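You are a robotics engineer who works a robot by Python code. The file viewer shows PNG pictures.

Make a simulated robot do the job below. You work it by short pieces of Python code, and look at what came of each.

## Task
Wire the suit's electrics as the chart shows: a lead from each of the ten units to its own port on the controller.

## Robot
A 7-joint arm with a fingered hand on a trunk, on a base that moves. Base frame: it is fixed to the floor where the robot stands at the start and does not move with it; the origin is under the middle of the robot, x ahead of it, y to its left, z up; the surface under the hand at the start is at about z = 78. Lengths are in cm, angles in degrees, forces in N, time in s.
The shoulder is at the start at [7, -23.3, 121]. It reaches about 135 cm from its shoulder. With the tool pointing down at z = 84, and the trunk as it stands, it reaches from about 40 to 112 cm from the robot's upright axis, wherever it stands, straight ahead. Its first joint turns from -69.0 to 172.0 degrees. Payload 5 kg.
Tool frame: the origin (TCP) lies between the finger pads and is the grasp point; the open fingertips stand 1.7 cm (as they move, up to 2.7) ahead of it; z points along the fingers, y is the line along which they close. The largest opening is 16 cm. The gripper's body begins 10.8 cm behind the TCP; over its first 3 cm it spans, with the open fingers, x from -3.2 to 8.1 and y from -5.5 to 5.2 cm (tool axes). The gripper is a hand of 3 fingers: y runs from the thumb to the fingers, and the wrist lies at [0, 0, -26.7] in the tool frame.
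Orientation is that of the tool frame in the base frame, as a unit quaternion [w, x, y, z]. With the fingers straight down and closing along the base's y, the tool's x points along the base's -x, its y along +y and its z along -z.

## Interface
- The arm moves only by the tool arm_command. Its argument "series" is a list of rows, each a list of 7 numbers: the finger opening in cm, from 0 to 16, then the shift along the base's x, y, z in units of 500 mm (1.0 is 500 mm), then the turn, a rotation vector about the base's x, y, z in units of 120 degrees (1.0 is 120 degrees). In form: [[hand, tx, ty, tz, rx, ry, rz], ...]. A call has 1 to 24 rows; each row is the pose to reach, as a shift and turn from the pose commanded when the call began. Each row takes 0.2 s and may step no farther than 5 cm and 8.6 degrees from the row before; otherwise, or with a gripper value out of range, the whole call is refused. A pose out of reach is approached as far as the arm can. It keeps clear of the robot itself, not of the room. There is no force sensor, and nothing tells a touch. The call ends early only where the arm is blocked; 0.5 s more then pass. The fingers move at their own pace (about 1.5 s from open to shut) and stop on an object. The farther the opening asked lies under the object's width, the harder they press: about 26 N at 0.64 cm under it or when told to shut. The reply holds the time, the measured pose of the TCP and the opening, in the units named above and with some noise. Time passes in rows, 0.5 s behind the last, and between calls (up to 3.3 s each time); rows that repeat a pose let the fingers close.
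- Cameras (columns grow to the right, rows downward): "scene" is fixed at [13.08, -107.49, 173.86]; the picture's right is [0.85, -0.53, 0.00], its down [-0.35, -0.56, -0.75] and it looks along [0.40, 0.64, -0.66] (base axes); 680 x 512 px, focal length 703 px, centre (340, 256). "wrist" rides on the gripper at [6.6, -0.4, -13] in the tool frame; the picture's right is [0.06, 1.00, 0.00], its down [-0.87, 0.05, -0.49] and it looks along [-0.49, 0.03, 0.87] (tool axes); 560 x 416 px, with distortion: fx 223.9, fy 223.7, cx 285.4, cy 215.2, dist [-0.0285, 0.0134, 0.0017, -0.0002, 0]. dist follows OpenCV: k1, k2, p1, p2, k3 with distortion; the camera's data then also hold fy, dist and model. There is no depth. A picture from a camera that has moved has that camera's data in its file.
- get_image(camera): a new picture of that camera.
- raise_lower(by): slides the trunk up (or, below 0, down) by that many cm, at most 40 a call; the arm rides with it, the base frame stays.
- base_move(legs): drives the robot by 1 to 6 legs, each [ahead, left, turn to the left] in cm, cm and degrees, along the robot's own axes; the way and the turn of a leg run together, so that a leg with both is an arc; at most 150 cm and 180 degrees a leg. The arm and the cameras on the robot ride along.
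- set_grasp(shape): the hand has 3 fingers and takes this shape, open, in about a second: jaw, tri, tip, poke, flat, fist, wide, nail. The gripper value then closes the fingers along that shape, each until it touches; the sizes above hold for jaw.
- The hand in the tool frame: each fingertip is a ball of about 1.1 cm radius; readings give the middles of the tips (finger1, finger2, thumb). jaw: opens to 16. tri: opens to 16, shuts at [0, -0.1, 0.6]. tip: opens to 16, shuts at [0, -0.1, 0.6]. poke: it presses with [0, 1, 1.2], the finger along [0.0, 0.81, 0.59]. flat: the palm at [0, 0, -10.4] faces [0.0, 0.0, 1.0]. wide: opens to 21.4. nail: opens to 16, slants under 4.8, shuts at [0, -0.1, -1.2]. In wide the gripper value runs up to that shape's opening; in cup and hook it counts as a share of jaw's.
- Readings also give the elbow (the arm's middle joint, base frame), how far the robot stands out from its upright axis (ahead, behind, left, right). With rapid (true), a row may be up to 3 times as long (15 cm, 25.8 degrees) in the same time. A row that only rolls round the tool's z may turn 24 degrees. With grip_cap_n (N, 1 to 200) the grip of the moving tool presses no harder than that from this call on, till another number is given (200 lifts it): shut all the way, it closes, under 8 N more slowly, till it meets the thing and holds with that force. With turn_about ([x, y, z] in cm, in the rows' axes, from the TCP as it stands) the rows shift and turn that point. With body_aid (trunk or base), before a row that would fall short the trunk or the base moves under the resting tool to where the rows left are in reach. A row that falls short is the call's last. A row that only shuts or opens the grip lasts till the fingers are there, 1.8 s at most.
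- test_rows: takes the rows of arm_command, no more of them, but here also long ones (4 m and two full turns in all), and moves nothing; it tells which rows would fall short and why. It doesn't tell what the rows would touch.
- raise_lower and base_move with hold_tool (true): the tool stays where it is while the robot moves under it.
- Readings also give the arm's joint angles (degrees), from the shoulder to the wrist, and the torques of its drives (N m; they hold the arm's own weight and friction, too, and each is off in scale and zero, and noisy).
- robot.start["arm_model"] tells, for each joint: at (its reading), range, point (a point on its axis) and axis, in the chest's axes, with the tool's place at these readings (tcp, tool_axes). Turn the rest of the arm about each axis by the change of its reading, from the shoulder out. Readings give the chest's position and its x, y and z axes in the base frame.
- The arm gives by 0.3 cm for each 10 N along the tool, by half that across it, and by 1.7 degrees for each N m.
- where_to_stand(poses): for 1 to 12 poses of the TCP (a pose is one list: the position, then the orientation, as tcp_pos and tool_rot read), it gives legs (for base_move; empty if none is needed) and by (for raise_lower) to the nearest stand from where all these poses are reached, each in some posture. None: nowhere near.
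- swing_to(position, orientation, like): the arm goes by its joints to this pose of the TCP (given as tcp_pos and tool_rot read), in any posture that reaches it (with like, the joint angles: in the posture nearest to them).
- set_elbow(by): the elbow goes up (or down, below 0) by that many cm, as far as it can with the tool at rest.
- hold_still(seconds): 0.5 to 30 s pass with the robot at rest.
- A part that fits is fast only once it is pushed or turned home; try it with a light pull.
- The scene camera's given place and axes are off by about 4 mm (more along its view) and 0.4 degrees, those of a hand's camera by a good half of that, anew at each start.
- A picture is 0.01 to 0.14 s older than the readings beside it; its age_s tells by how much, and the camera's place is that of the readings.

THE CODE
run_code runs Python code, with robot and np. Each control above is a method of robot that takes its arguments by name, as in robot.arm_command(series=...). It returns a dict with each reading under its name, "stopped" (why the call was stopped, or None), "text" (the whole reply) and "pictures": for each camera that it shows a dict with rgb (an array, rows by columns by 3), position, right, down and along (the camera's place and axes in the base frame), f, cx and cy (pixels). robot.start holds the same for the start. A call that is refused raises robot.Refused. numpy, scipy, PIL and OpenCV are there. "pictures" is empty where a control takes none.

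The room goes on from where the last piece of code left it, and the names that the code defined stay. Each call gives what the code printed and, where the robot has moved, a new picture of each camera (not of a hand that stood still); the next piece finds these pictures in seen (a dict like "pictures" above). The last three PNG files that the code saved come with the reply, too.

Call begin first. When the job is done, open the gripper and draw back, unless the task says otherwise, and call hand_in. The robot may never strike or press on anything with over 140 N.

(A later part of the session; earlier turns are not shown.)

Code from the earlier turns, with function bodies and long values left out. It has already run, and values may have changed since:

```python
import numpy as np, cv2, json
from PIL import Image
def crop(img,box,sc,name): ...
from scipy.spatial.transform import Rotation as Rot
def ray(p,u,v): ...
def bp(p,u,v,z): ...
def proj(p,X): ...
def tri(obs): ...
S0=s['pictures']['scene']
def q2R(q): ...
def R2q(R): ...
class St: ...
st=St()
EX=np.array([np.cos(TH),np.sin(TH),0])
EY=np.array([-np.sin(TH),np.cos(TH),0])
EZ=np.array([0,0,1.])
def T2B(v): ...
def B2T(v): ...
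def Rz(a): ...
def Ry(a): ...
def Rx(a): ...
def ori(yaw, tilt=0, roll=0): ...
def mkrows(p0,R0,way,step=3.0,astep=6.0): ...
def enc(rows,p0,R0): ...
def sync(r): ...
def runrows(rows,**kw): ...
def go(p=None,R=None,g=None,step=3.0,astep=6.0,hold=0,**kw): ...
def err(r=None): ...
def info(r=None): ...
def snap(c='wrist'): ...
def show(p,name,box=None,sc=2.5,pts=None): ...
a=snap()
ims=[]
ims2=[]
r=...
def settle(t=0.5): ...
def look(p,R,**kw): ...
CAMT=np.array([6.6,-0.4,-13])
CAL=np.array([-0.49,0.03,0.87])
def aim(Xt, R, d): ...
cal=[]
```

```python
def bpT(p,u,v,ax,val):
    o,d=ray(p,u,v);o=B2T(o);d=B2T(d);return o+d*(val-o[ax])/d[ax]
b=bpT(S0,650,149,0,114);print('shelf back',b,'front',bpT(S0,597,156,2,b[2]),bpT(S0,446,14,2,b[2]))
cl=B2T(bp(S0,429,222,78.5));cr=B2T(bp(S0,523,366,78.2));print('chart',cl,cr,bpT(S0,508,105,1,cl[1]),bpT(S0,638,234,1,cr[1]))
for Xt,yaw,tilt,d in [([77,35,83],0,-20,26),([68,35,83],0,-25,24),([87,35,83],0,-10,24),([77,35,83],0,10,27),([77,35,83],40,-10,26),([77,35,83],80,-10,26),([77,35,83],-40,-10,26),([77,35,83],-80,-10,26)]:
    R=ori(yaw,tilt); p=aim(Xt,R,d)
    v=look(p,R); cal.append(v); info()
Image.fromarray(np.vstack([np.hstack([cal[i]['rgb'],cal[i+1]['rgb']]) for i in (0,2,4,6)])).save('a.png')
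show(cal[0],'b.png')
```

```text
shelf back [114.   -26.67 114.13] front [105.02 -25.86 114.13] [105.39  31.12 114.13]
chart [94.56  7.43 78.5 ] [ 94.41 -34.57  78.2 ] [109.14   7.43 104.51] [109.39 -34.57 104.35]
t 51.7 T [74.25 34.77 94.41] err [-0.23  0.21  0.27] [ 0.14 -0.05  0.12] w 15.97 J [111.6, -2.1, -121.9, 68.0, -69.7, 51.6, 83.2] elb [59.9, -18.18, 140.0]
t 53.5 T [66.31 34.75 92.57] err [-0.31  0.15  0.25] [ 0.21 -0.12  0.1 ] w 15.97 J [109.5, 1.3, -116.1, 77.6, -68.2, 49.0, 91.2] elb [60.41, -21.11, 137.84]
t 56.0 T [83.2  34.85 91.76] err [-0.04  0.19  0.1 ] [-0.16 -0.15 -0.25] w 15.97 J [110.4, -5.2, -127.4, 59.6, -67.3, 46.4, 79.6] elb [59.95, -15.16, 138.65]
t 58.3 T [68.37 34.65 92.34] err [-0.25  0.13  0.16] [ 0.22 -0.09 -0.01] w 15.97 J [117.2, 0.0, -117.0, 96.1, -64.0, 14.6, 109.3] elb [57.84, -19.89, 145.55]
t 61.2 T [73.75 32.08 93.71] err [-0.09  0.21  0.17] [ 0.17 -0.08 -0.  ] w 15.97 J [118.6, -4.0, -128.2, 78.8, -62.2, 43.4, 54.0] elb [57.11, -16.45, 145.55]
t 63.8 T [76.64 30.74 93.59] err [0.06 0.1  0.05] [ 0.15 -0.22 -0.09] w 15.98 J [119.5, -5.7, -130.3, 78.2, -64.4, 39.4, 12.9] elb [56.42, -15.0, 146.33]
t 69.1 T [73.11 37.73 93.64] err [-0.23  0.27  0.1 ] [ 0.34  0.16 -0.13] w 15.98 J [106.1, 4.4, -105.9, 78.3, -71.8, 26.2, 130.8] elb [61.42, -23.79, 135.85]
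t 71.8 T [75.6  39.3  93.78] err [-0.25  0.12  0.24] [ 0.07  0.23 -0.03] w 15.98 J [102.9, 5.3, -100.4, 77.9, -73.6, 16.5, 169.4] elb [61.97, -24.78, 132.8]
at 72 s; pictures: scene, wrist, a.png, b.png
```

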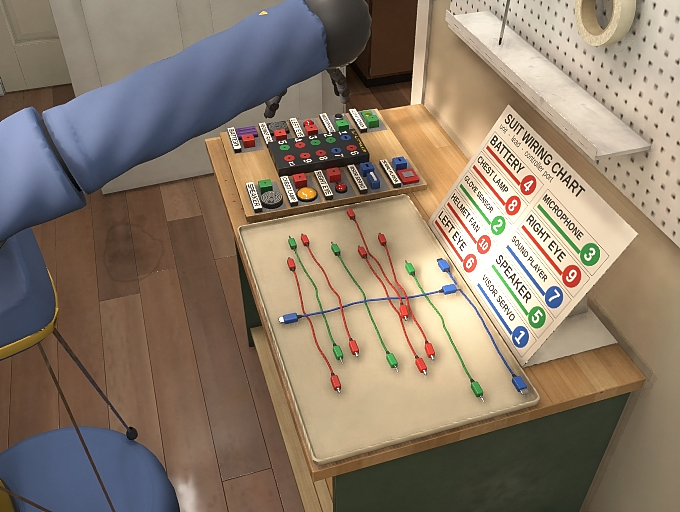

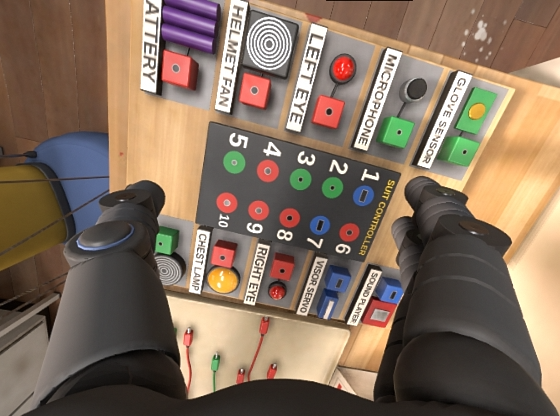

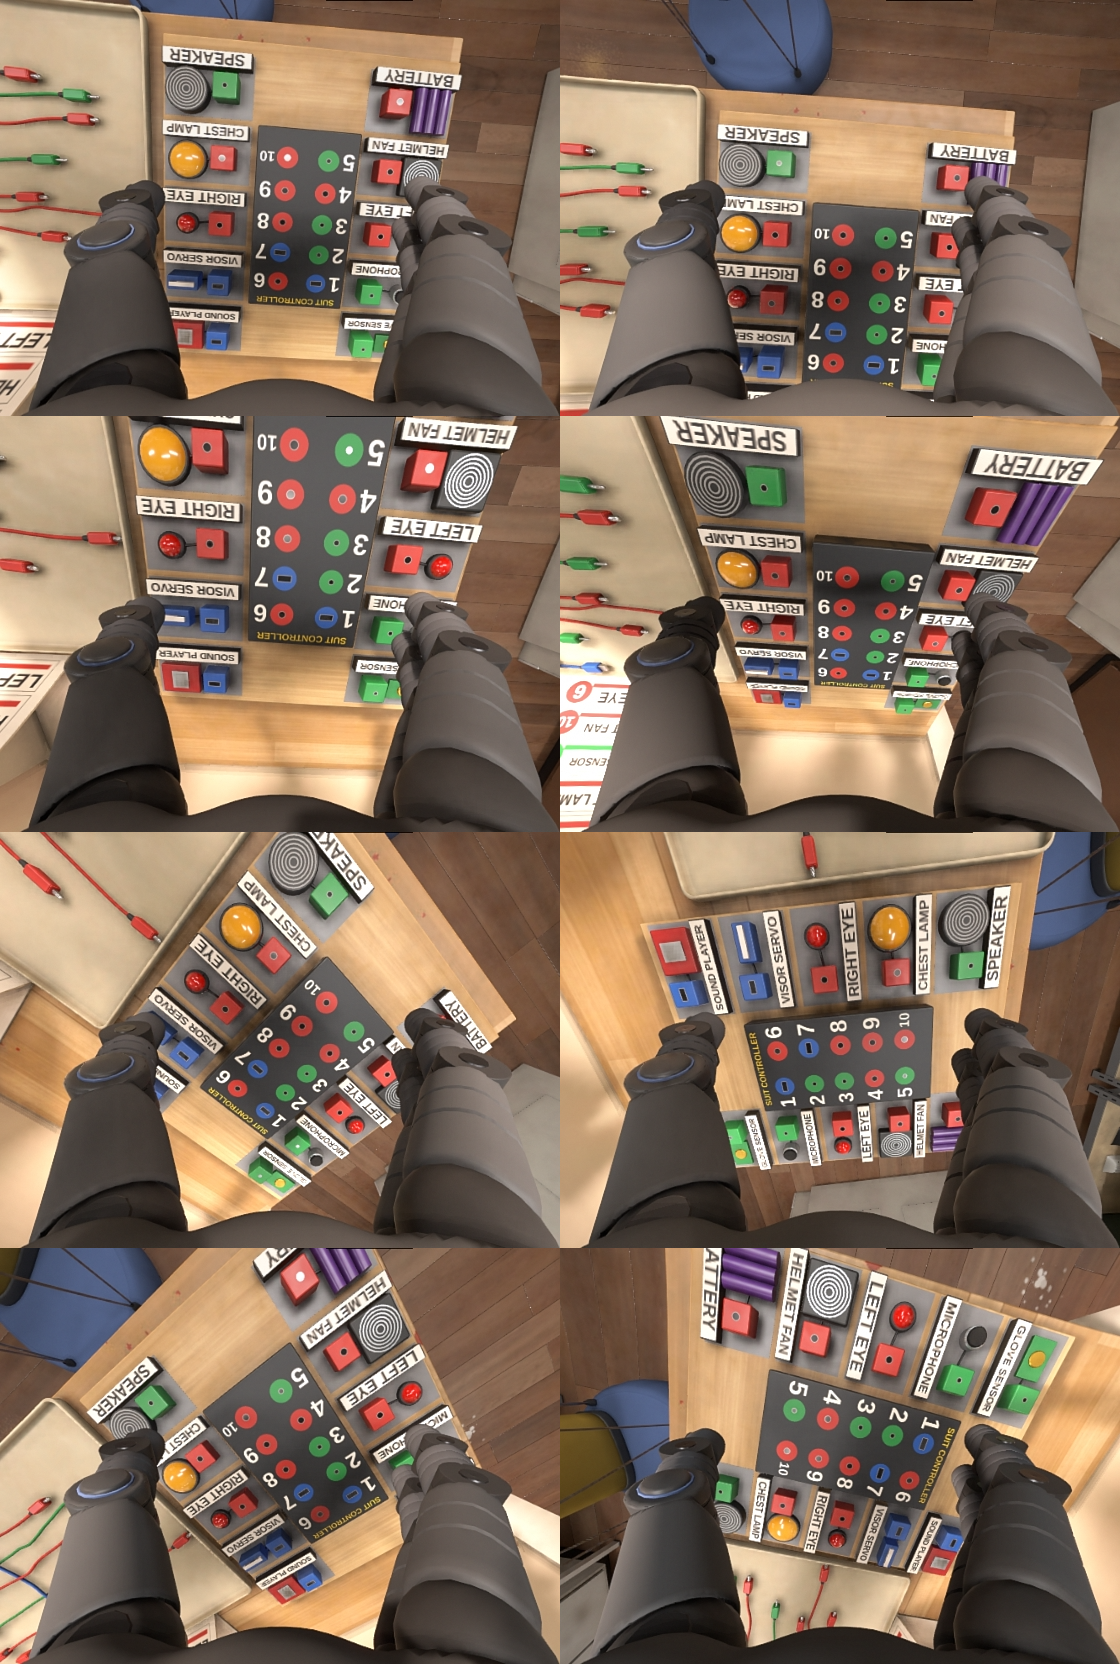

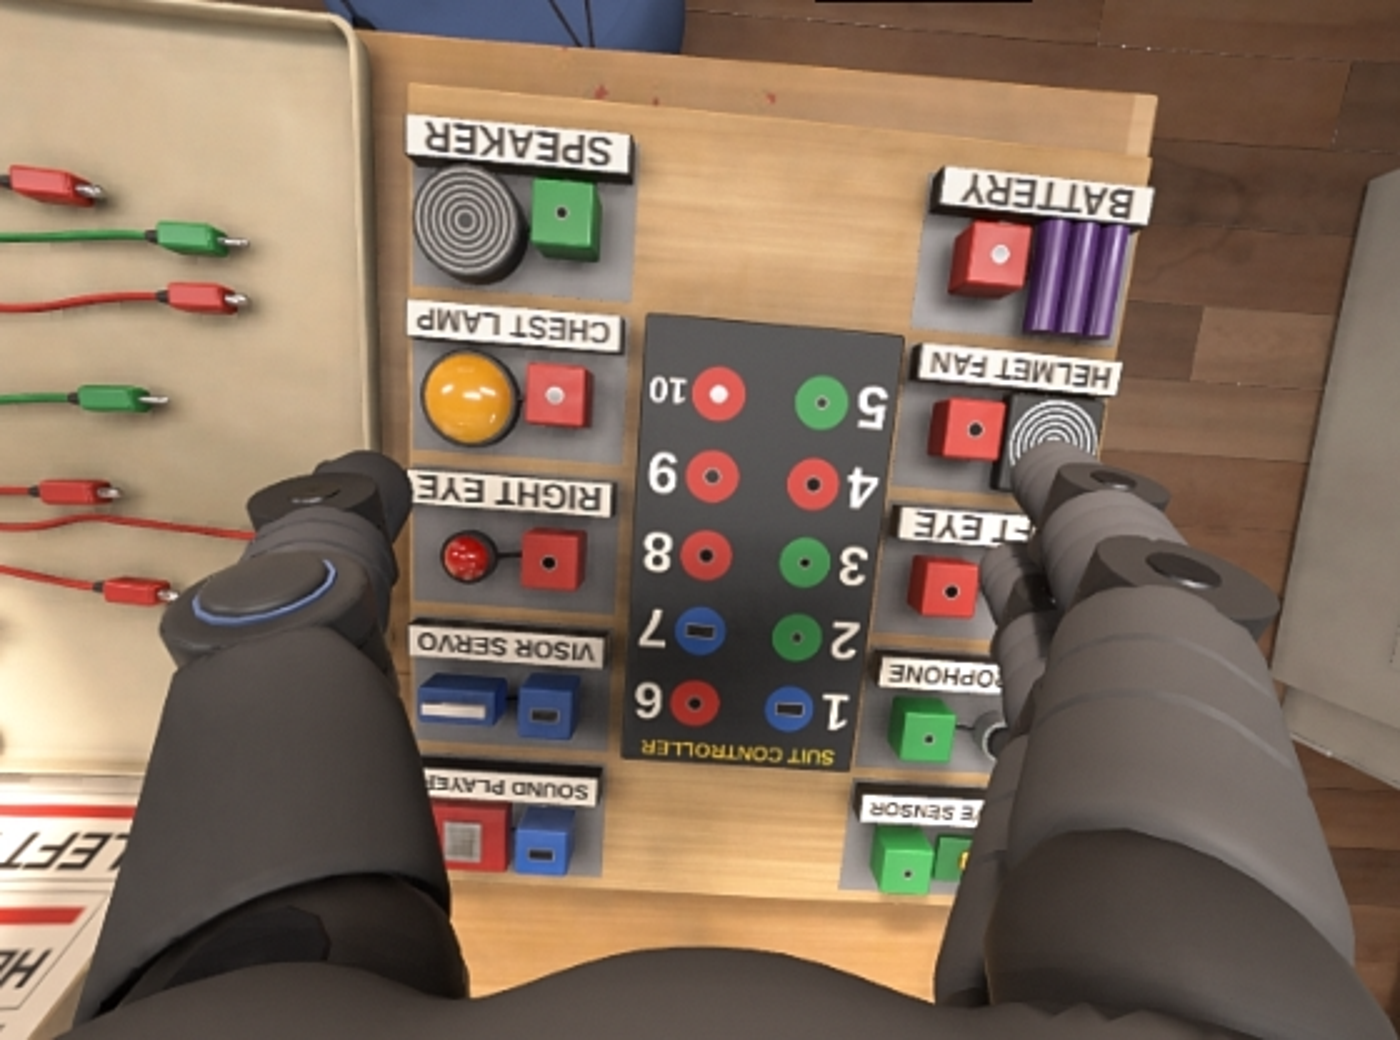

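```python
from scipy.optimize import least_squares, minimize
from scipy import ndimage as ndi
px0={'10':(718,393),'9':(712,476),'8':(706,555),'7':(700,631),'6':(694,703),'5':(821,402),'4':(813,484),'3':(805,562),'2':(797,637),'1':(789,709),
'speaker':(561,212),'chest':(555,395),'reye':(549,562),'visor':(543,715),'player':(540,854),'battery':(999,254),'fan':(975,429),'leye':(951,591),'mic':(929,738),'glove':(908,873)}
px7={'10':(227,202),'6':(349,232),'5':(235,162),'1':(363,195),'battery':(177,69),'fan':(255,90),'leye':(328,112),'mic':(399,131),'glove':(463,152),'chest':(224,257),'reye':(282,270)}
for k in px7: print(k,B2T(tri([(cal[0],px0[k][0]/2.5-.5,px0[k][1]/2.5-.5),(cal[7],*px7[k])])))
def rect(p,Xc,half,res,ax=None,ay=None,interp=cv2.INTER_CUBIC):
    ax=EX if ax is None else ax; ay=EY if ay is None else ay
    hx,hy=(half,half) if np.isscalar(half) else half
    gx=np.arange(-hx,hx+1e-6,res);gy=np.arange(-hy,hy+1e-6,res)
    X=Xc+gx[None,:,None]*ax+(-gy[:,None,None])*ay
    uv=proj(p,X.reshape(-1,3)).reshape(len(gy),len(gx),2).astype(np.float32)
    return cv2.remap(p['rgb'],uv[...,0],uv[...,1],interp)
```

```text
10 [69.95 34.85 82.64]
6 [84.97 34.57 82.85]
5 [70.09 39.6  82.73]
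1 [85.06 39.34 82.82]
battery [63.04 47.13 82.57]
fan [70.83 47.06 82.54]
leye [78.57 46.77 82.87]
mic [86.62 46.89 82.32]
glove [94.18 46.53 82.77]
chest [70.52 27.3  82.22]
reye [78.32 27.21 82.4 ]
at 72 s; pictures: none, as the robot has not moved
```

```python
names=list(px0)
SK={k:bp(cal[0],px0[k][0]/2.5-.5,px0[k][1]/2.5-.5,82.6) for k in names}
blue={'1','7','visor','player'}
def symc(p,X,rad,search=0.5,res=0.04):
    im=rect(p,X,rad+search+0.2,res).astype(np.float32); n=im.shape[0]//2
    m=int(rad/res); yy,xx=np.mgrid[-m:m+1,-m:m+1]; mask=(xx**2+yy**2<=m*m)
    def cost(d):
        w=cv2.getRectSubPix(im,(2*m+1,2*m+1),(n+float(d[0]),n+float(d[1]))); a=w[mask]; b=w[::-1,::-1][mask]
        return ((a-b)**2).sum()/(2*((a-a.mean(0))**2).sum()+2000*3)
    k=int(search/res); best=min(((cost((i,j)),i,j) for i in range(-k,k+1,2) for j in range(-k,k+1,2)))
    o=minimize(cost,best[1:],method='Nelder-Mead',options=dict(initial_simplex=np.array(best[1:])+np.array([[0,0],[1,0],[0,1]]),xatol=0.03,fatol=1e-5))
    w=cv2.getRectSubPix(im,(2*m+1,2*m+1),(n+float(o.x[0]),n+float(o.x[1])))
    return X+o.x[0]*res*EX-o.x[1]*res*EY,o.fun,w[mask].std(0).mean()
def fix(p,h):
    # apply hand-eye correction h (rotvec deg, shift cm; camera axes)
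    q=dict(p); C=np.c_[p['right'],p['down'],p['along']]
    U,_,Vt=np.linalg.svd(C);C=U@Vt
    q['position']=np.array(p['position'])+C@h[3:6]; C=C@Rot.from_rotvec(np.radians(h[:3])).as_matrix()
    q['right'],q['down'],q['along']=C.T
    if len(h)>6: q['f']=p['f']*(1+h[6]);q['fy']=p['fy']*(1+h[6])
    return q
HE=np.zeros(6)
for it in range(2):
    obs=[]
    for i,v in enumerate(cal):
        q=fix(v,HE)
        for k in names:
            u=proj(q,SK[k])
            if not(12<u[0]<548 and 12<u[1]<375): continue
            rad=1.35 if k.isdigit() else (0.9 if k in blue else 0.65)
            if k.isdigit(): rad=1.25
            X,c,sd=symc(q,SK[k],rad,0.5 if it==0 else 0.2)
            if c<0.12 and sd>8: obs.append((i,names.index(k),proj(q,X),c))
    def res(x):
        Q=[fix(v,x[:6]) for v in cal];P=x[6:].reshape(-1,3)
        return np.concatenate([proj(Q[i],P[j])-u for i,j,u,c in obs])
    o=least_squares(res,np.r_[HE,np.array([SK[k] for k in names]).ravel()],loss='soft_l1',f_scale=0.3)
    HE=o.x[:6];P=o.x[6:].reshape(-1,3);SK={k:P[j] for j,k in enumerate(names)}
    rr=res(o.x).reshape(-1,2);print(len(obs),'HE',HE,'rms',np.sqrt((rr**2).mean()),np.median(np.abs(rr)))
for i in range(len(cal)): m=[n for n,ob in enumerate(obs) if ob[0]==i];print(i,len(m),rr[m].mean(0),rr[m].std(0))
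for j,k in enumerate(names): print(k,B2T(SK[k]),sum(ob[1]==j for ob in obs))
```

```text
131 HE [ 0.37 -0.2   0.12  0.17 -0.16 -0.04] rms 0.3059176689892702 0.16140911305161154
130 HE [ 0.36 -0.19  0.12  0.17 -0.16 -0.04] rms 0.3051028759469219 0.15728381472825959
0 15 [-0.11  0.09] [0.15 0.17]
1 13 [ 0.17 -0.2 ] [0.07 0.11]
2 17 [ 0.08 -0.1 ] [0.06 0.16]
3 17 [ 0.33 -0.02] [0.17 0.18]
4 17 [0.06 0.26] [0.08 0.06]
5 17 [-0.67 -0.3 ] [0.28 0.25]
6 16 [-0.06 -0.11] [0.08 0.13]
7 18 [-0.07  0.46] [0.11 0.21]
10 [69.75 34.94 82.2 ] 6
9 [73.58 34.85 82.2 ] 8
8 [77.42 34.77 82.18] 7
7 [81.27 34.69 82.17] 7
6 [85.1  34.62 82.14] 8
5 [69.82 39.81 82.1 ] 6
4 [73.67 39.73 82.11] 6
3 [77.52 39.61 82.17] 5
2 [81.36 39.55 82.14] 6
1 [85.21 39.48 82.13] 6
speaker [62.13 27.43 81.94] 5
chest [70.2  27.22 81.78] 6
reye [78.28 27.07 81.77] 8
visor [86.32 26.92 81.76] 8
player [94.33 26.81 81.83] 6
battery [62.54 47.6  81.87] 5
fan [70.61 47.45 81.76] 8
leye [78.7  47.31 81.72] 8
mic [86.81 47.17 81.65] 6
glove [94.98 47.01 81.59] 5
at 72 s; pictures: none, as the robot has not moved
```

```python
np.set_printoptions(precision=3)
for v in cal:
    C=np.c_[v['right'],v['down'],v['along']]
    print(v['tR'].T@(v['position']-v['tcp']),np.degrees(Rot.from_matrix(v['tR'].T@C).as_rotvec()),v['age_s'])
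for Xt,yaw,tilt,d in [([77,37,83],0,-15,22),([77,29,83],0,-15,24),([77,45,83],0,-15,24),([66,37,83],0,-15,24),([88,37,83],0,-15,24),([77,37,83],0,-15,34),([77,37,83],0,-15,22)]:
    R=ori(yaw,tilt); p=aim(Xt,R,d)
    v=look(p,R); cal.append(v); info()
def calobs(vs):
    obs=[]
    for i,v in enumerate(vs):
        q=fix(v,HE)
        for k in names:
            u=proj(q,SK[k])
            if not(12<u[0]<548 and 12<u[1]<375): continue
            rad=1.25 if k.isdigit() else (0.9 if k in blue else 0.65)
            X,c,sd=symc(q,SK[k],rad,0.3)
            if c<0.12 and sd>8: obs.append((i,names.index(k),proj(q,X),c))
    return obs
obs=calobs(cal)
def res(x):
    Q=[fix(v,x[:7]) for v in cal];P=x[7:].reshape(-1,3)
    return np.concatenate([proj(Q[i],P[j])-u for i,j,u,c in obs])
o=least_squares(res,np.r_[HE[:6],0,np.array([SK[k] for k in names]).ravel()],loss='soft_l1',f_scale=0.3)
rr=res(o.x).reshape(-1,2);print(len(obs),'HE',o.x[:7],'rms',np.sqrt((rr**2).mean()),np.median(np.abs(rr)))
for i in range(len(cal)): m=[n for n,ob in enumerate(obs) if ob[0]==i];print(i,len(m),rr[m].mean(0),rr[m].std(0))
P=o.x[7:].reshape(-1,3)
for j,k in enumerate(names): print(k,B2T(P[j]),sum(ob[1]==j for ob in obs))
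```

```text
[  6.647  -0.52  -13.077] [-23.579 -22.167  84.411] 0.099
[  6.521  -0.515 -13.027] [-23.626 -22.227  84.291] 0.099
[  6.479  -0.463 -13.005] [-23.491 -22.164  84.323] 0.082
[  6.662  -0.316 -13.031] [-23.454 -22.303  84.276] 0.098
[  6.579  -0.392 -13.017] [-23.485 -22.08   84.291] 0.081
[  6.555  -0.128 -13.046] [-23.494 -22.153  84.304] 0.081
[  6.486  -0.403 -13.016] [-23.654 -22.283  84.232] 0.081
[  6.577  -0.291 -12.949] [-23.598 -22.235  84.356] 0.097
t 75.8 T [74.354 36.923 90.21 ] err [-0.146  0.226  0.197] [ 0.054  0.175 -0.224] w 15.98 J [108.6, -3.2, -119.7, 68.1, -69.1, 43.3, 85.8] elb [60.48, -16.74, 136.92]
t 77.6 T [73.731 28.788 92.07 ] err [-0.287  0.185  0.123] [ 0.069  0.173 -0.112] w 15.98 J [110.9, 5.9, -117.9, 79.6, -69.1, 39.8, 87.5] elb [60.25, -25.69, 139.35]
t 80.0 T [73.811 44.973 92.11 ] err [-0.163  0.345  0.163] [-0.058  0.074 -0.099] w 15.98 J [108.2, -13.5, -122.4, 54.1, -72.2, 50.1, 81.7] elb [58.7, -7.01, 135.79]
t 82.2 T [62.777 36.914 92.06 ] err [-0.211  0.296  0.113] [ 0.069  0.173 -0.112] w 15.98 J [109.1, 1.3, -110.3, 85.4, -69.0, 35.3, 99.9] elb [60.65, -21.14, 138.12]
t 85.7 T [84.84  36.794 91.87 ] err [-0.18   0.164 -0.077] [ 0.069  0.173 -0.112] w 15.98 J [107.1, -12.7, -135.2, 43.6, -72.8, 60.3, 68.4] elb [59.77, -8.21, 134.31]
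t 88.8 T [ 71.324  36.336 101.63 ] err [-0.253  0.019  0.011] [ 0.069  0.173 -0.112] w 15.98 J [117.2, -1.8, -117.7, 73.1, -71.1, 49.0, 88.4] elb [57.4, -18.13, 145.01]
t 90.8 T [74.384 36.807 90.01 ] err [-0.146  0.106 -0.003] [ 0.055  0.06  -0.114] w 15.98 J [109.4, -3.4, -121.4, 68.6, -67.0, 44.4, 87.0] elb [60.22, -16.64, 137.63]
240 HE [ 0.415  0.065  0.199  0.04  -0.107 -0.012  0.005] rms 0.5454889063348659 0.250416996166706
0 15 [-0.313  0.036] [0.145 0.093]
1 13 [0.127 0.323] [0.065 0.068]
2 17 [ 0.005 -0.993] [0.1  0.32]
3 17 [0.066 0.131] [0.105 0.107]
4 17 [-0.118  0.236] [0.112 0.157]
5 17 [-0.805 -0.446] [0.364 0.431]
6 16 [-0.205  0.004] [0.142 0.111]
7 18 [-0.143  0.587] [0.197 0.257]
8 17 [0.166 0.432] [0.133 0.123]
9 15 [0.179 0.085] [0.091 0.127]
10 15 [ 0.844 -0.152] [0.299 0.141]
11 13 [-0.53  -0.628] [0.249 0.212]
12 18 [-0.381  0.133] [0.249 0.21 ]
13 17 [ 1.488 -0.321] [0.06  0.084]
14 15 [ 0.954 -0.291] [0.248 0.135]
10 [69.786 34.928 82.305] 12
9 [73.586 34.848 82.271] 14
8 [77.398 34.767 82.245] 12
7 [81.212 34.69  82.239] 13
6 [85.037 34.624 82.173] 13
5 [69.878 39.754 82.264] 11
4 [73.695 39.655 82.329] 13
3 [77.5   39.584 82.244] 8
2 [81.329 39.528 82.171] 10
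1 [85.138 39.435 82.172] 12
speaker [62.227 27.492 82.003] 10
chest [70.235 27.292 81.853] 13
reye [78.249 27.134 81.806] 14
visor [86.273 26.951 81.764] 14
player [94.331 26.779 81.724] 11
battery [62.615 47.531 81.93 ] 9
fan [70.647 47.349 81.896] 15
leye [78.683 47.197 81.833] 14
mic [86.73  47.037 81.777] 12
glove [94.847 46.897 81.657] 10
at 91 s; pictures: scene, wrist
```

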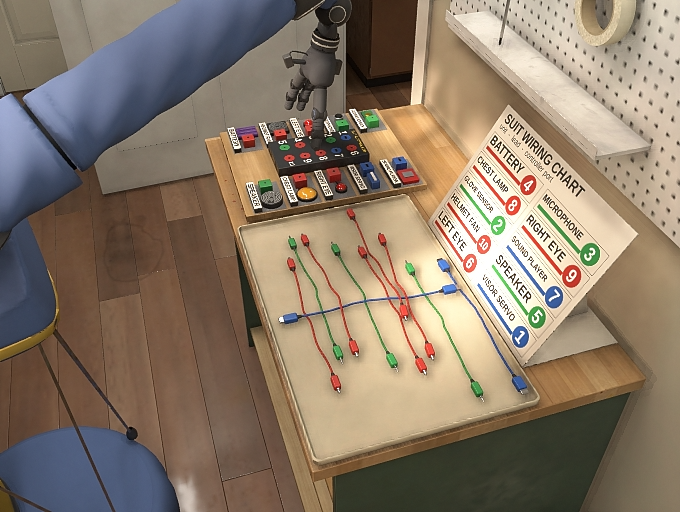

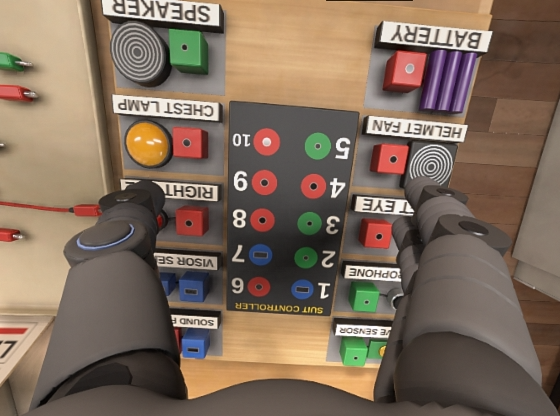

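```python
r=go(st.p+T2B([0,6,3]))
def pnp_off(v):
    q=fix(v,HE);d=[]
    for k in ['10','9','8','6','4']:
        X,c,sd=symc(q,SK[k],1.25,0.3); d.append(B2T(X-SK[k])[:2])
    return np.median(d,0)
print(r['time'],*err(r))
L=[]
for i in range(9):
    r=robot.hold_still(seconds=0.5); v=snap(); L.append((r,v))
for r,v in L:
    print(r['time'],*err(r),r['chest position'],st.R.T@(v['position']-st.p),pnp_off(v))
```

```text
91.8 [-0.318  0.018  0.187] [-0.142  0.314 -0.08 ]
92.3 [-0.188  0.048  0.147] [-0.029  0.185  0.016] [0.5, -0.07, 120.91] [  6.848  -0.278 -13.112] [-0.099  0.044]
92.8 [-0.178  0.028  0.147] [-0.029  0.185  0.016] [0.51, -0.08, 120.91] [  6.834  -0.295 -13.115] [-0.098  0.045]
93.3 [-0.178  0.018  0.137] [-0.029  0.185  0.016] [0.51, -0.08, 120.91] [  6.832  -0.304 -13.116] [-0.099  0.038]
93.8 [-0.178  0.018  0.137] [-0.029  0.185  0.016] [0.51, -0.08, 120.91] [  6.822  -0.302 -13.119] [-0.09   0.042]
94.3 [-0.178  0.018  0.137] [-0.029  0.185  0.016] [0.51, -0.08, 120.91] [  6.832  -0.304 -13.116] [-0.097  0.037]
94.8 [-0.188  0.018  0.137] [-0.029  0.185  0.016] [0.51, -0.08, 120.91] [  6.829  -0.304 -13.106] [-0.097  0.042]
95.3 [-0.178  0.018  0.147] [-0.029  0.185  0.016] [0.51, -0.08, 120.91] [  6.832  -0.304 -13.116] [-0.097  0.037]
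95.8 [-0.178  0.018  0.137] [-0.029  0.185  0.016] [0.51, -0.08, 120.91] [  6.829  -0.304 -13.106] [-0.098  0.041]
96.3 [-0.178  0.018  0.137] [-0.029  0.185  0.016] [0.51, -0.08, 120.91] [  6.832  -0.304 -13.116] [-0.098  0.037]
at 96 s; pictures: scene, wrist
```

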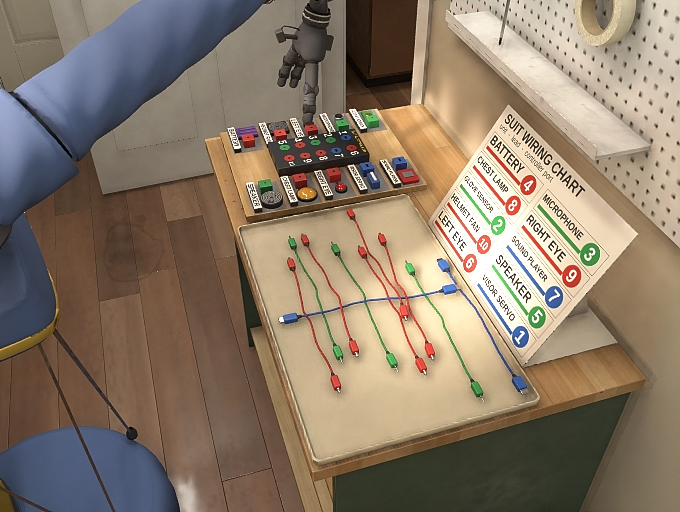

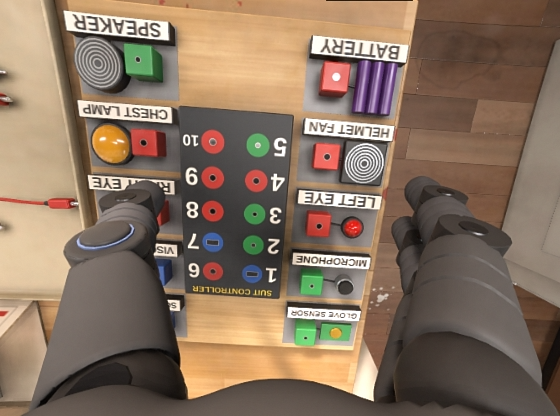

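```python
C0=np.mean([v['tR'].T@np.c_[v['right'],v['down'],v['along']] for v in cal],0);U,_,Vt=np.linalg.svd(C0);C0=U@Vt
c0=np.mean([v['tR'].T@(v['position']-v['tcp']) for v in cal],0);print(c0,C0)
def withpose(v,p,R):
    q=dict(v);q['position']=p+R@c0;q['right'],q['down'],q['along']=(R@C0).T;return q
def poses(v):
    C=np.c_[v['right'],v['down'],v['along']];U,_,Vt=np.linalg.svd(C);Rc=U@Vt@C0.T
    return [v['cmd'],(v['tcp'],v['tR']),(v['position']-Rc@c0,Rc)]
def blend(v,w):
    P=poses(v);w=np.array(w,float)/sum(w)
    return sum(a*p for a,(p,R) in zip(w,P)),Rot.from_matrix([R for p,R in P]).mean(weights=w).as_matrix()
for w in [(1,0,0),(0,1,0),(0,0,1),(0,1,1),(1,1,1),(2,1,1)]:
    VS=[withpose(v,*blend(v,w)) for v in cal]
    def res(x):
        Q=[fix(v,x[:6]) for v in VS];P=x[6:].reshape(-1,3)
        return np.concatenate([proj(Q[i],P[j])-u for i,j,u,c in obs])
    o=least_squares(res,np.r_[HE[:6],np.array([SK[k] for k in names]).ravel()])
    rr=res(o.x).reshape(-1,2);P=o.x[6:].reshape(-1,3)
    print(w,'HE',o.x[:6],'rms',np.sqrt((rr**2).mean()),B2T(P[0]),B2T(P[4]),np.linalg.norm(P[0]-P[4]),np.linalg.norm(P[10]-P[14]))
```

```text
[  6.528  -0.434 -13.046] [[ 0.063 -0.869 -0.491]
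 [ 0.998  0.055  0.03 ]
 [ 0.001 -0.492  0.871]]
(1, 0, 0) HE [ 0.326 -0.239  0.064  0.201 -0.132  0.129] rms 0.6267238002439868 [70.059 34.831 82.39 ] [85.195 34.523 82.243] 15.139743058125918 31.86296290759011
(0, 1, 0) HE [ 0.154  0.08   0.167  0.164 -0.139 -0.214] rms 0.4686727107361155 [69.795 35.07  82.581] [85.036 34.745 82.56 ] 15.243900940752553 32.100025102589484
(0, 0, 1) HE [ 0.415  0.193  0.202 -0.014 -0.118  0.107] rms 0.5363475746789342 [69.779 34.917 82.249] [85.011 34.62  82.221] 15.235292272041196 32.008985519220566
(0, 1, 1) HE [ 0.283  0.135  0.184  0.076 -0.128 -0.053] rms 0.3516316606674146 [69.788 34.994 82.417] [85.023 34.683 82.392] 15.238152997557584 32.05073578803075
(1, 1, 1) HE [ 0.296  0.012  0.144  0.117 -0.131  0.011] rms 0.32370048650067546 [69.879 34.939 82.405] [85.08  34.629 82.341] 15.204650587750072 31.98558358571566
(2, 1, 1) HE [ 0.303 -0.05   0.124  0.138 -0.132  0.041] rms 0.36861715443209364 [69.924 34.912 82.4  ] [85.109 34.603 82.315] 15.188161128045726 31.953970247954285
at 96 s; pictures: none, as the robot has not moved
```

```python
VS=[withpose(v,*blend(v,(1,1,1))) for v in cal]
grid={}
for i,k in enumerate(['10','9','8','7','6']): grid[k]=(i-2,-1,0)
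for i,k in enumerate(['5','4','3','2','1']): grid[k]=(i-2,1,0)
for i,k in enumerate(['speaker','chest','reye','visor','player']): grid[k]=(i-2,-1,1)
for i,k in enumerate(['battery','fan','leye','mic','glove']): grid[k]=(i-2,1,1)
def model(m):
    x0,y0,th,zc,zu,pc,rc,pu,ru,du=m;out=[]
    for k in names:
        i,j,u=grid[k]
        l=np.array([i*pu+du,j*ru,zu]) if u else np.array([i*pc,j*rc,zc])
        out.append(np.array([x0,y0,0])+Rz(th)@l)
    return np.array(out)
def res(x):
    P=model(x[6:16]);d=x[16:].reshape(-1,6)
    Q=[fix(fix(v,x[:6]),d[i]) for i,v in enumerate(VS)]
    return np.concatenate([(proj(Q[i],P[j])-u)/0.1 for i,j,u,c in obs]+[(d/np.array([.08,.08,.08,.05,.05,.05])).ravel()])
cB=T2B([77.5,37.2,0])
o=least_squares(res,np.r_[HE[:6],cB[0],cB[1],-15.6,82.4,82,3.8,2.4,8,10,1,np.zeros(6*len(VS))],loss='soft_l1',f_scale=2)
rr=res(o.x)[:2*len(obs)]*0.1;print(rr.std(),o.x[:6],o.x[6:16]);print(o.x[16:].reshape(-1,6).std(0))
HE=o.x[:6].copy();BM=o.x[6:16].copy()
P=model(BM);SK={k:P[j] for j,k in enumerate(names)}
TH=np.radians(BM[2]);EX=np.array([np.cos(TH),np.sin(TH),0]);EY=np.array([-np.sin(TH),np.cos(TH),0]);RT=np.c_[EX,EY,EZ]
for k in names: print(k,B2T(SK[k]))
print('cmd bias',np.mean([(v['tcp']+poses(v)[2][0])/2-v['cmd'][0] for v in cal],0),np.std([(v['tcp']+poses(v)[2][0])/2-v['cmd'][0] for v in cal],0))
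def cam(v,w=(1,1,1)):
    return fix(withpose(v,*blend(v,w)),HE)
Image.fromarray(np.hstack([rect(cam(cal[i]),SK[k],2.2,0.015) for i,k in ((2,'7'),(2,'8'),(2,'3'),(2,'visor'))])).save('a.png')
```

```text
0.06276782887332472 [ 0.209 -0.063  0.012  0.2   -0.167 -0.092] [ 84.348  16.65  -15.542  82.465  82.074   3.803   2.403   8.006  10.011   1.002]
[0.061 0.05  0.043 0.046 0.031 0.037]
10 [69.196 36.239 82.465]
9 [73.    36.239 82.465]
8 [76.803 36.239 82.465]
7 [80.606 36.239 82.465]
6 [84.409 36.239 82.465]
5 [69.196 41.044 82.465]
4 [73.    41.044 82.465]
3 [76.803 41.044 82.465]
2 [80.606 41.044 82.465]
1 [84.409 41.044 82.465]
speaker [61.793 28.63  82.074]
chest [69.799 28.63  82.074]
reye [77.805 28.63  82.074]
visor [85.811 28.63  82.074]
player [93.817 28.63  82.074]
battery [61.793 48.653 82.074]
fan [69.799 48.653 82.074]
leye [77.805 48.653 82.074]
mic [85.811 48.653 82.074]
glove [93.817 48.653 82.074]
cmd bias [-0.188  0.167  0.123] [0.083 0.092 0.087]
at 96 s; pictures: a.png
```

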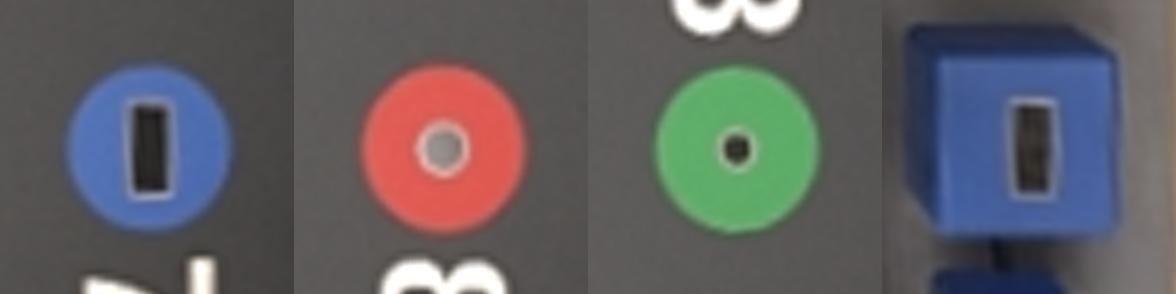

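```python
bias=np.mean([(v['tcp']+poses(v)[2][0])/2-v['cmd'][0] for v in cal],0)
st.p=st.p+bias
for v in cal: v['cmd']=(v['cmd'][0]+bias,v['cmd'][1])
HE[3:]+=0
# refit the mount with the unbiased commanded pose
VS=[withpose(v,*blend(v,(1,1,1))) for v in cal]
o=least_squares(res,o.x,loss='soft_l1',f_scale=2);HE=o.x[:6].copy();BM=o.x[6:16].copy();P=model(BM);SK={k:P[j] for j,k in enumerate(names)};print(HE,BM)
go(T2B([70,30,100]),ori(0,-15))
tv=[]
for Xt,yaw,tilt,d in [([72,-10,79],0,-25,38),([65,5,79],0,-25,19),([65,5,79],0,15,20),([65,5,79],60,-10,19)]:
    R=ori(yaw,tilt); p=aim(Xt,R,d); print(B2T(p))
    v=look(p,R); tv.append(v); info()
show(tv[0],'a.png');
Image.fromarray(np.vstack([show(v,None,(160,100,420,300),3.5) for v in tv[1:]])).save('b.png')
```

```text
[ 0.209 -0.063  0.012  0.2   -0.167 -0.092] [ 84.286  16.705 -15.542  82.506  82.114   3.803   2.403   8.006  10.011   1.002]
[ 69.584 -10.74  102.26 ]
t 102.2 T [ 69.677 -10.484 102.09 ] err [ 0.158  0.222 -0.17 ] [0.005 0.07  0.115] w 15.98 J [130.9, 38.6, -134.0, 105.4, -76.2, 49.2, 69.4] elb [43.32, -56.33, 148.81]
[64.036  4.83  83.345]
t 105.7 T [64.085  4.734 83.41 ] err [ 0.022 -0.105  0.065] [0.005 0.07  0.115] w 15.98 J [111.1, 29.7, -126.1, 107.3, -61.0, 35.0, 89.9] elb [54.47, -48.61, 137.1]
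[60.77   4.8   82.422]
t 108.5 T [60.884  4.747 82.33 ] err [ 0.096 -0.081 -0.092] [0.062 0.024 0.123] w 15.98 J [115.3, 24.2, -126.9, 133.0, -63.0, -12.8, 117.6] elb [55.41, -43.36, 141.24]
[64.119  3.135 82.947]
t 111.9 T [64.222  3.195 82.94 ] err [ 0.115  0.031 -0.007] [ 0.08   0.074 -0.095] w 15.98 J [114.7, 25.4, -126.9, 117.3, -65.3, 15.1, 41.2] elb [55.2, -44.58, 140.61]
at 112 s; pictures: scene, wrist, a.png
```

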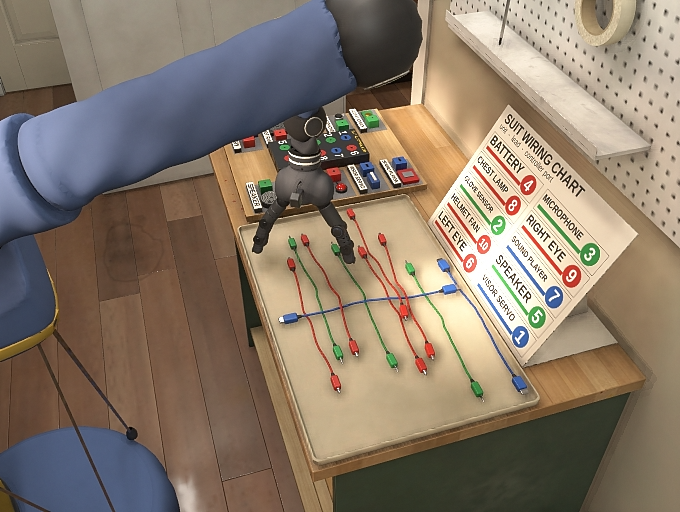

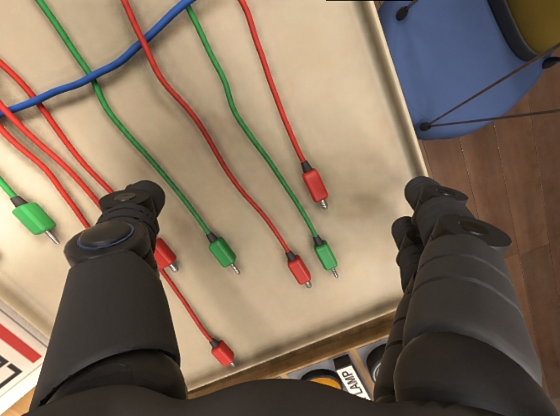

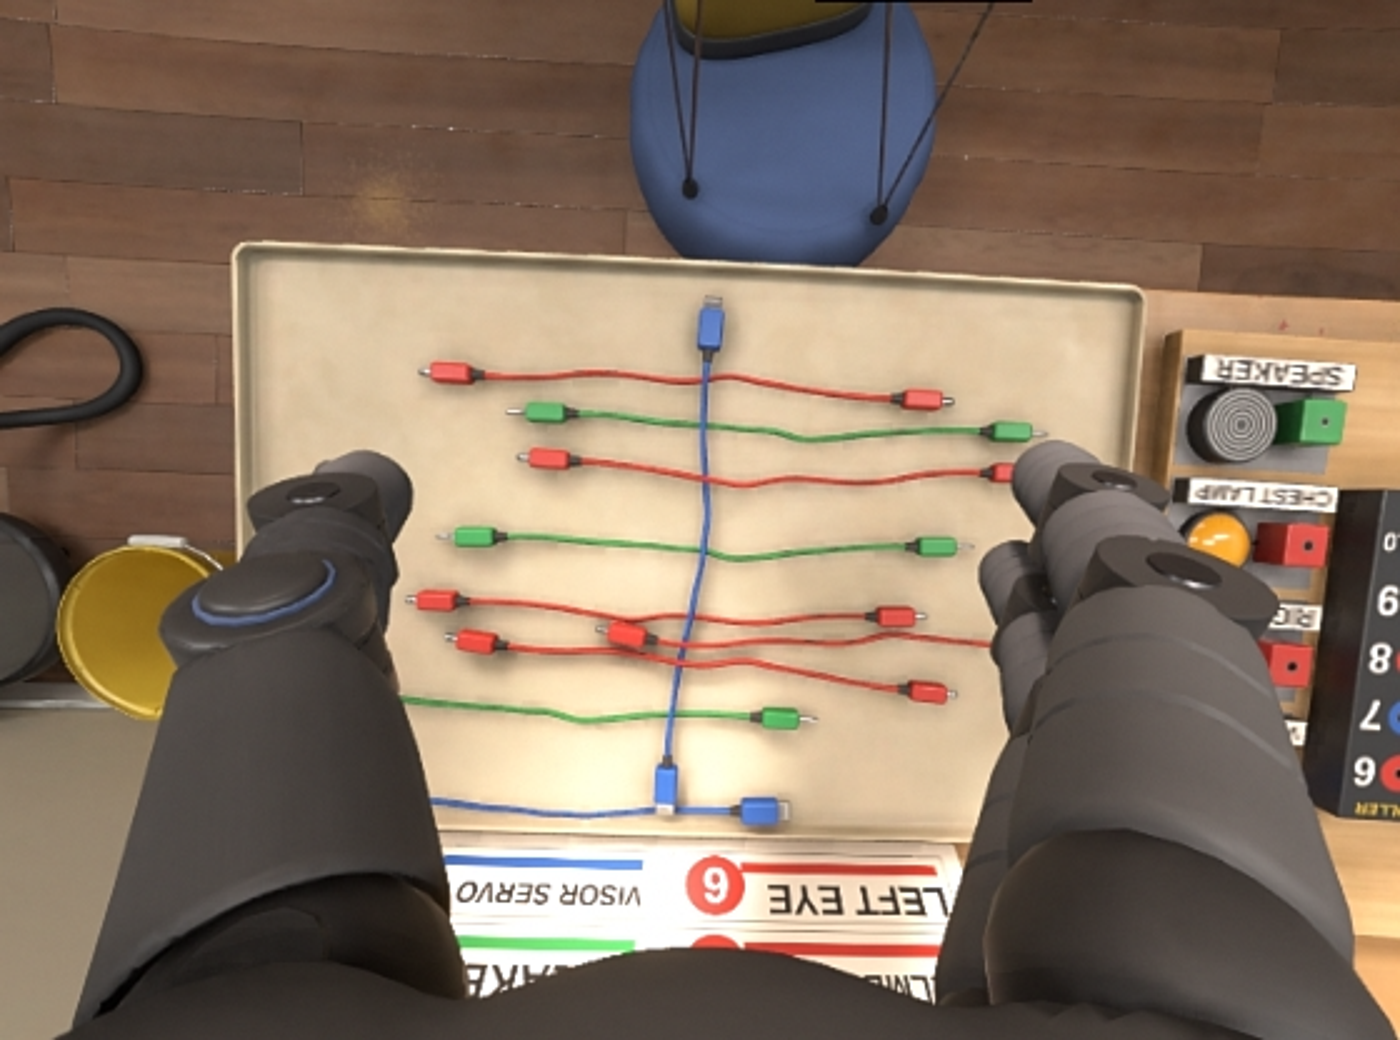

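```python
Image.fromarray(np.vstack([np.hstack([show(v,None,(190,120,390,300),3.5) for v in tv[1:3]]),np.hstack([show(tv[3],None,(190,120,390,300),3.5),show(tv[2],None,(100,100,300,280),3.5)])])).save('b.png')
def gridimg(p,Xt,half,res,step=1,col=(0,255,255)):
    im=rect(p,T2B(Xt),half,res).copy(); hx,hy=(half,half) if np.isscalar(half) else half
    for x in np.arange(np.ceil((Xt[0]-hx)/step)*step,Xt[0]+hx,step):
        for y in np.arange(np.ceil((Xt[1]-hy)/step)*step,Xt[1]+hy,step):
            cv2.circle(im,(int(round((x-Xt[0]+hx)/res)),int(round((Xt[1]+hy-y)/res))),1,col,-1)
        cv2.putText(im,'%g'%x,(int((x-Xt[0]+hx)/res)-8,12),0,0.4,(0,0,0),1)
    for y in np.arange(np.ceil((Xt[1]-hy)/step)*step,Xt[1]+hy,step):
        cv2.putText(im,'%g'%y,(2,int((Xt[1]+hy-y)/res)+4),0,0.4,(0,0,0),1)
    return im
Image.fromarray(np.hstack([gridimg(cam(v),[64,6,79],(4.5,6),0.02) for v in tv[1:]])).save('c.png')
```

```text
at 112 s; pictures: b.png, c.png
```

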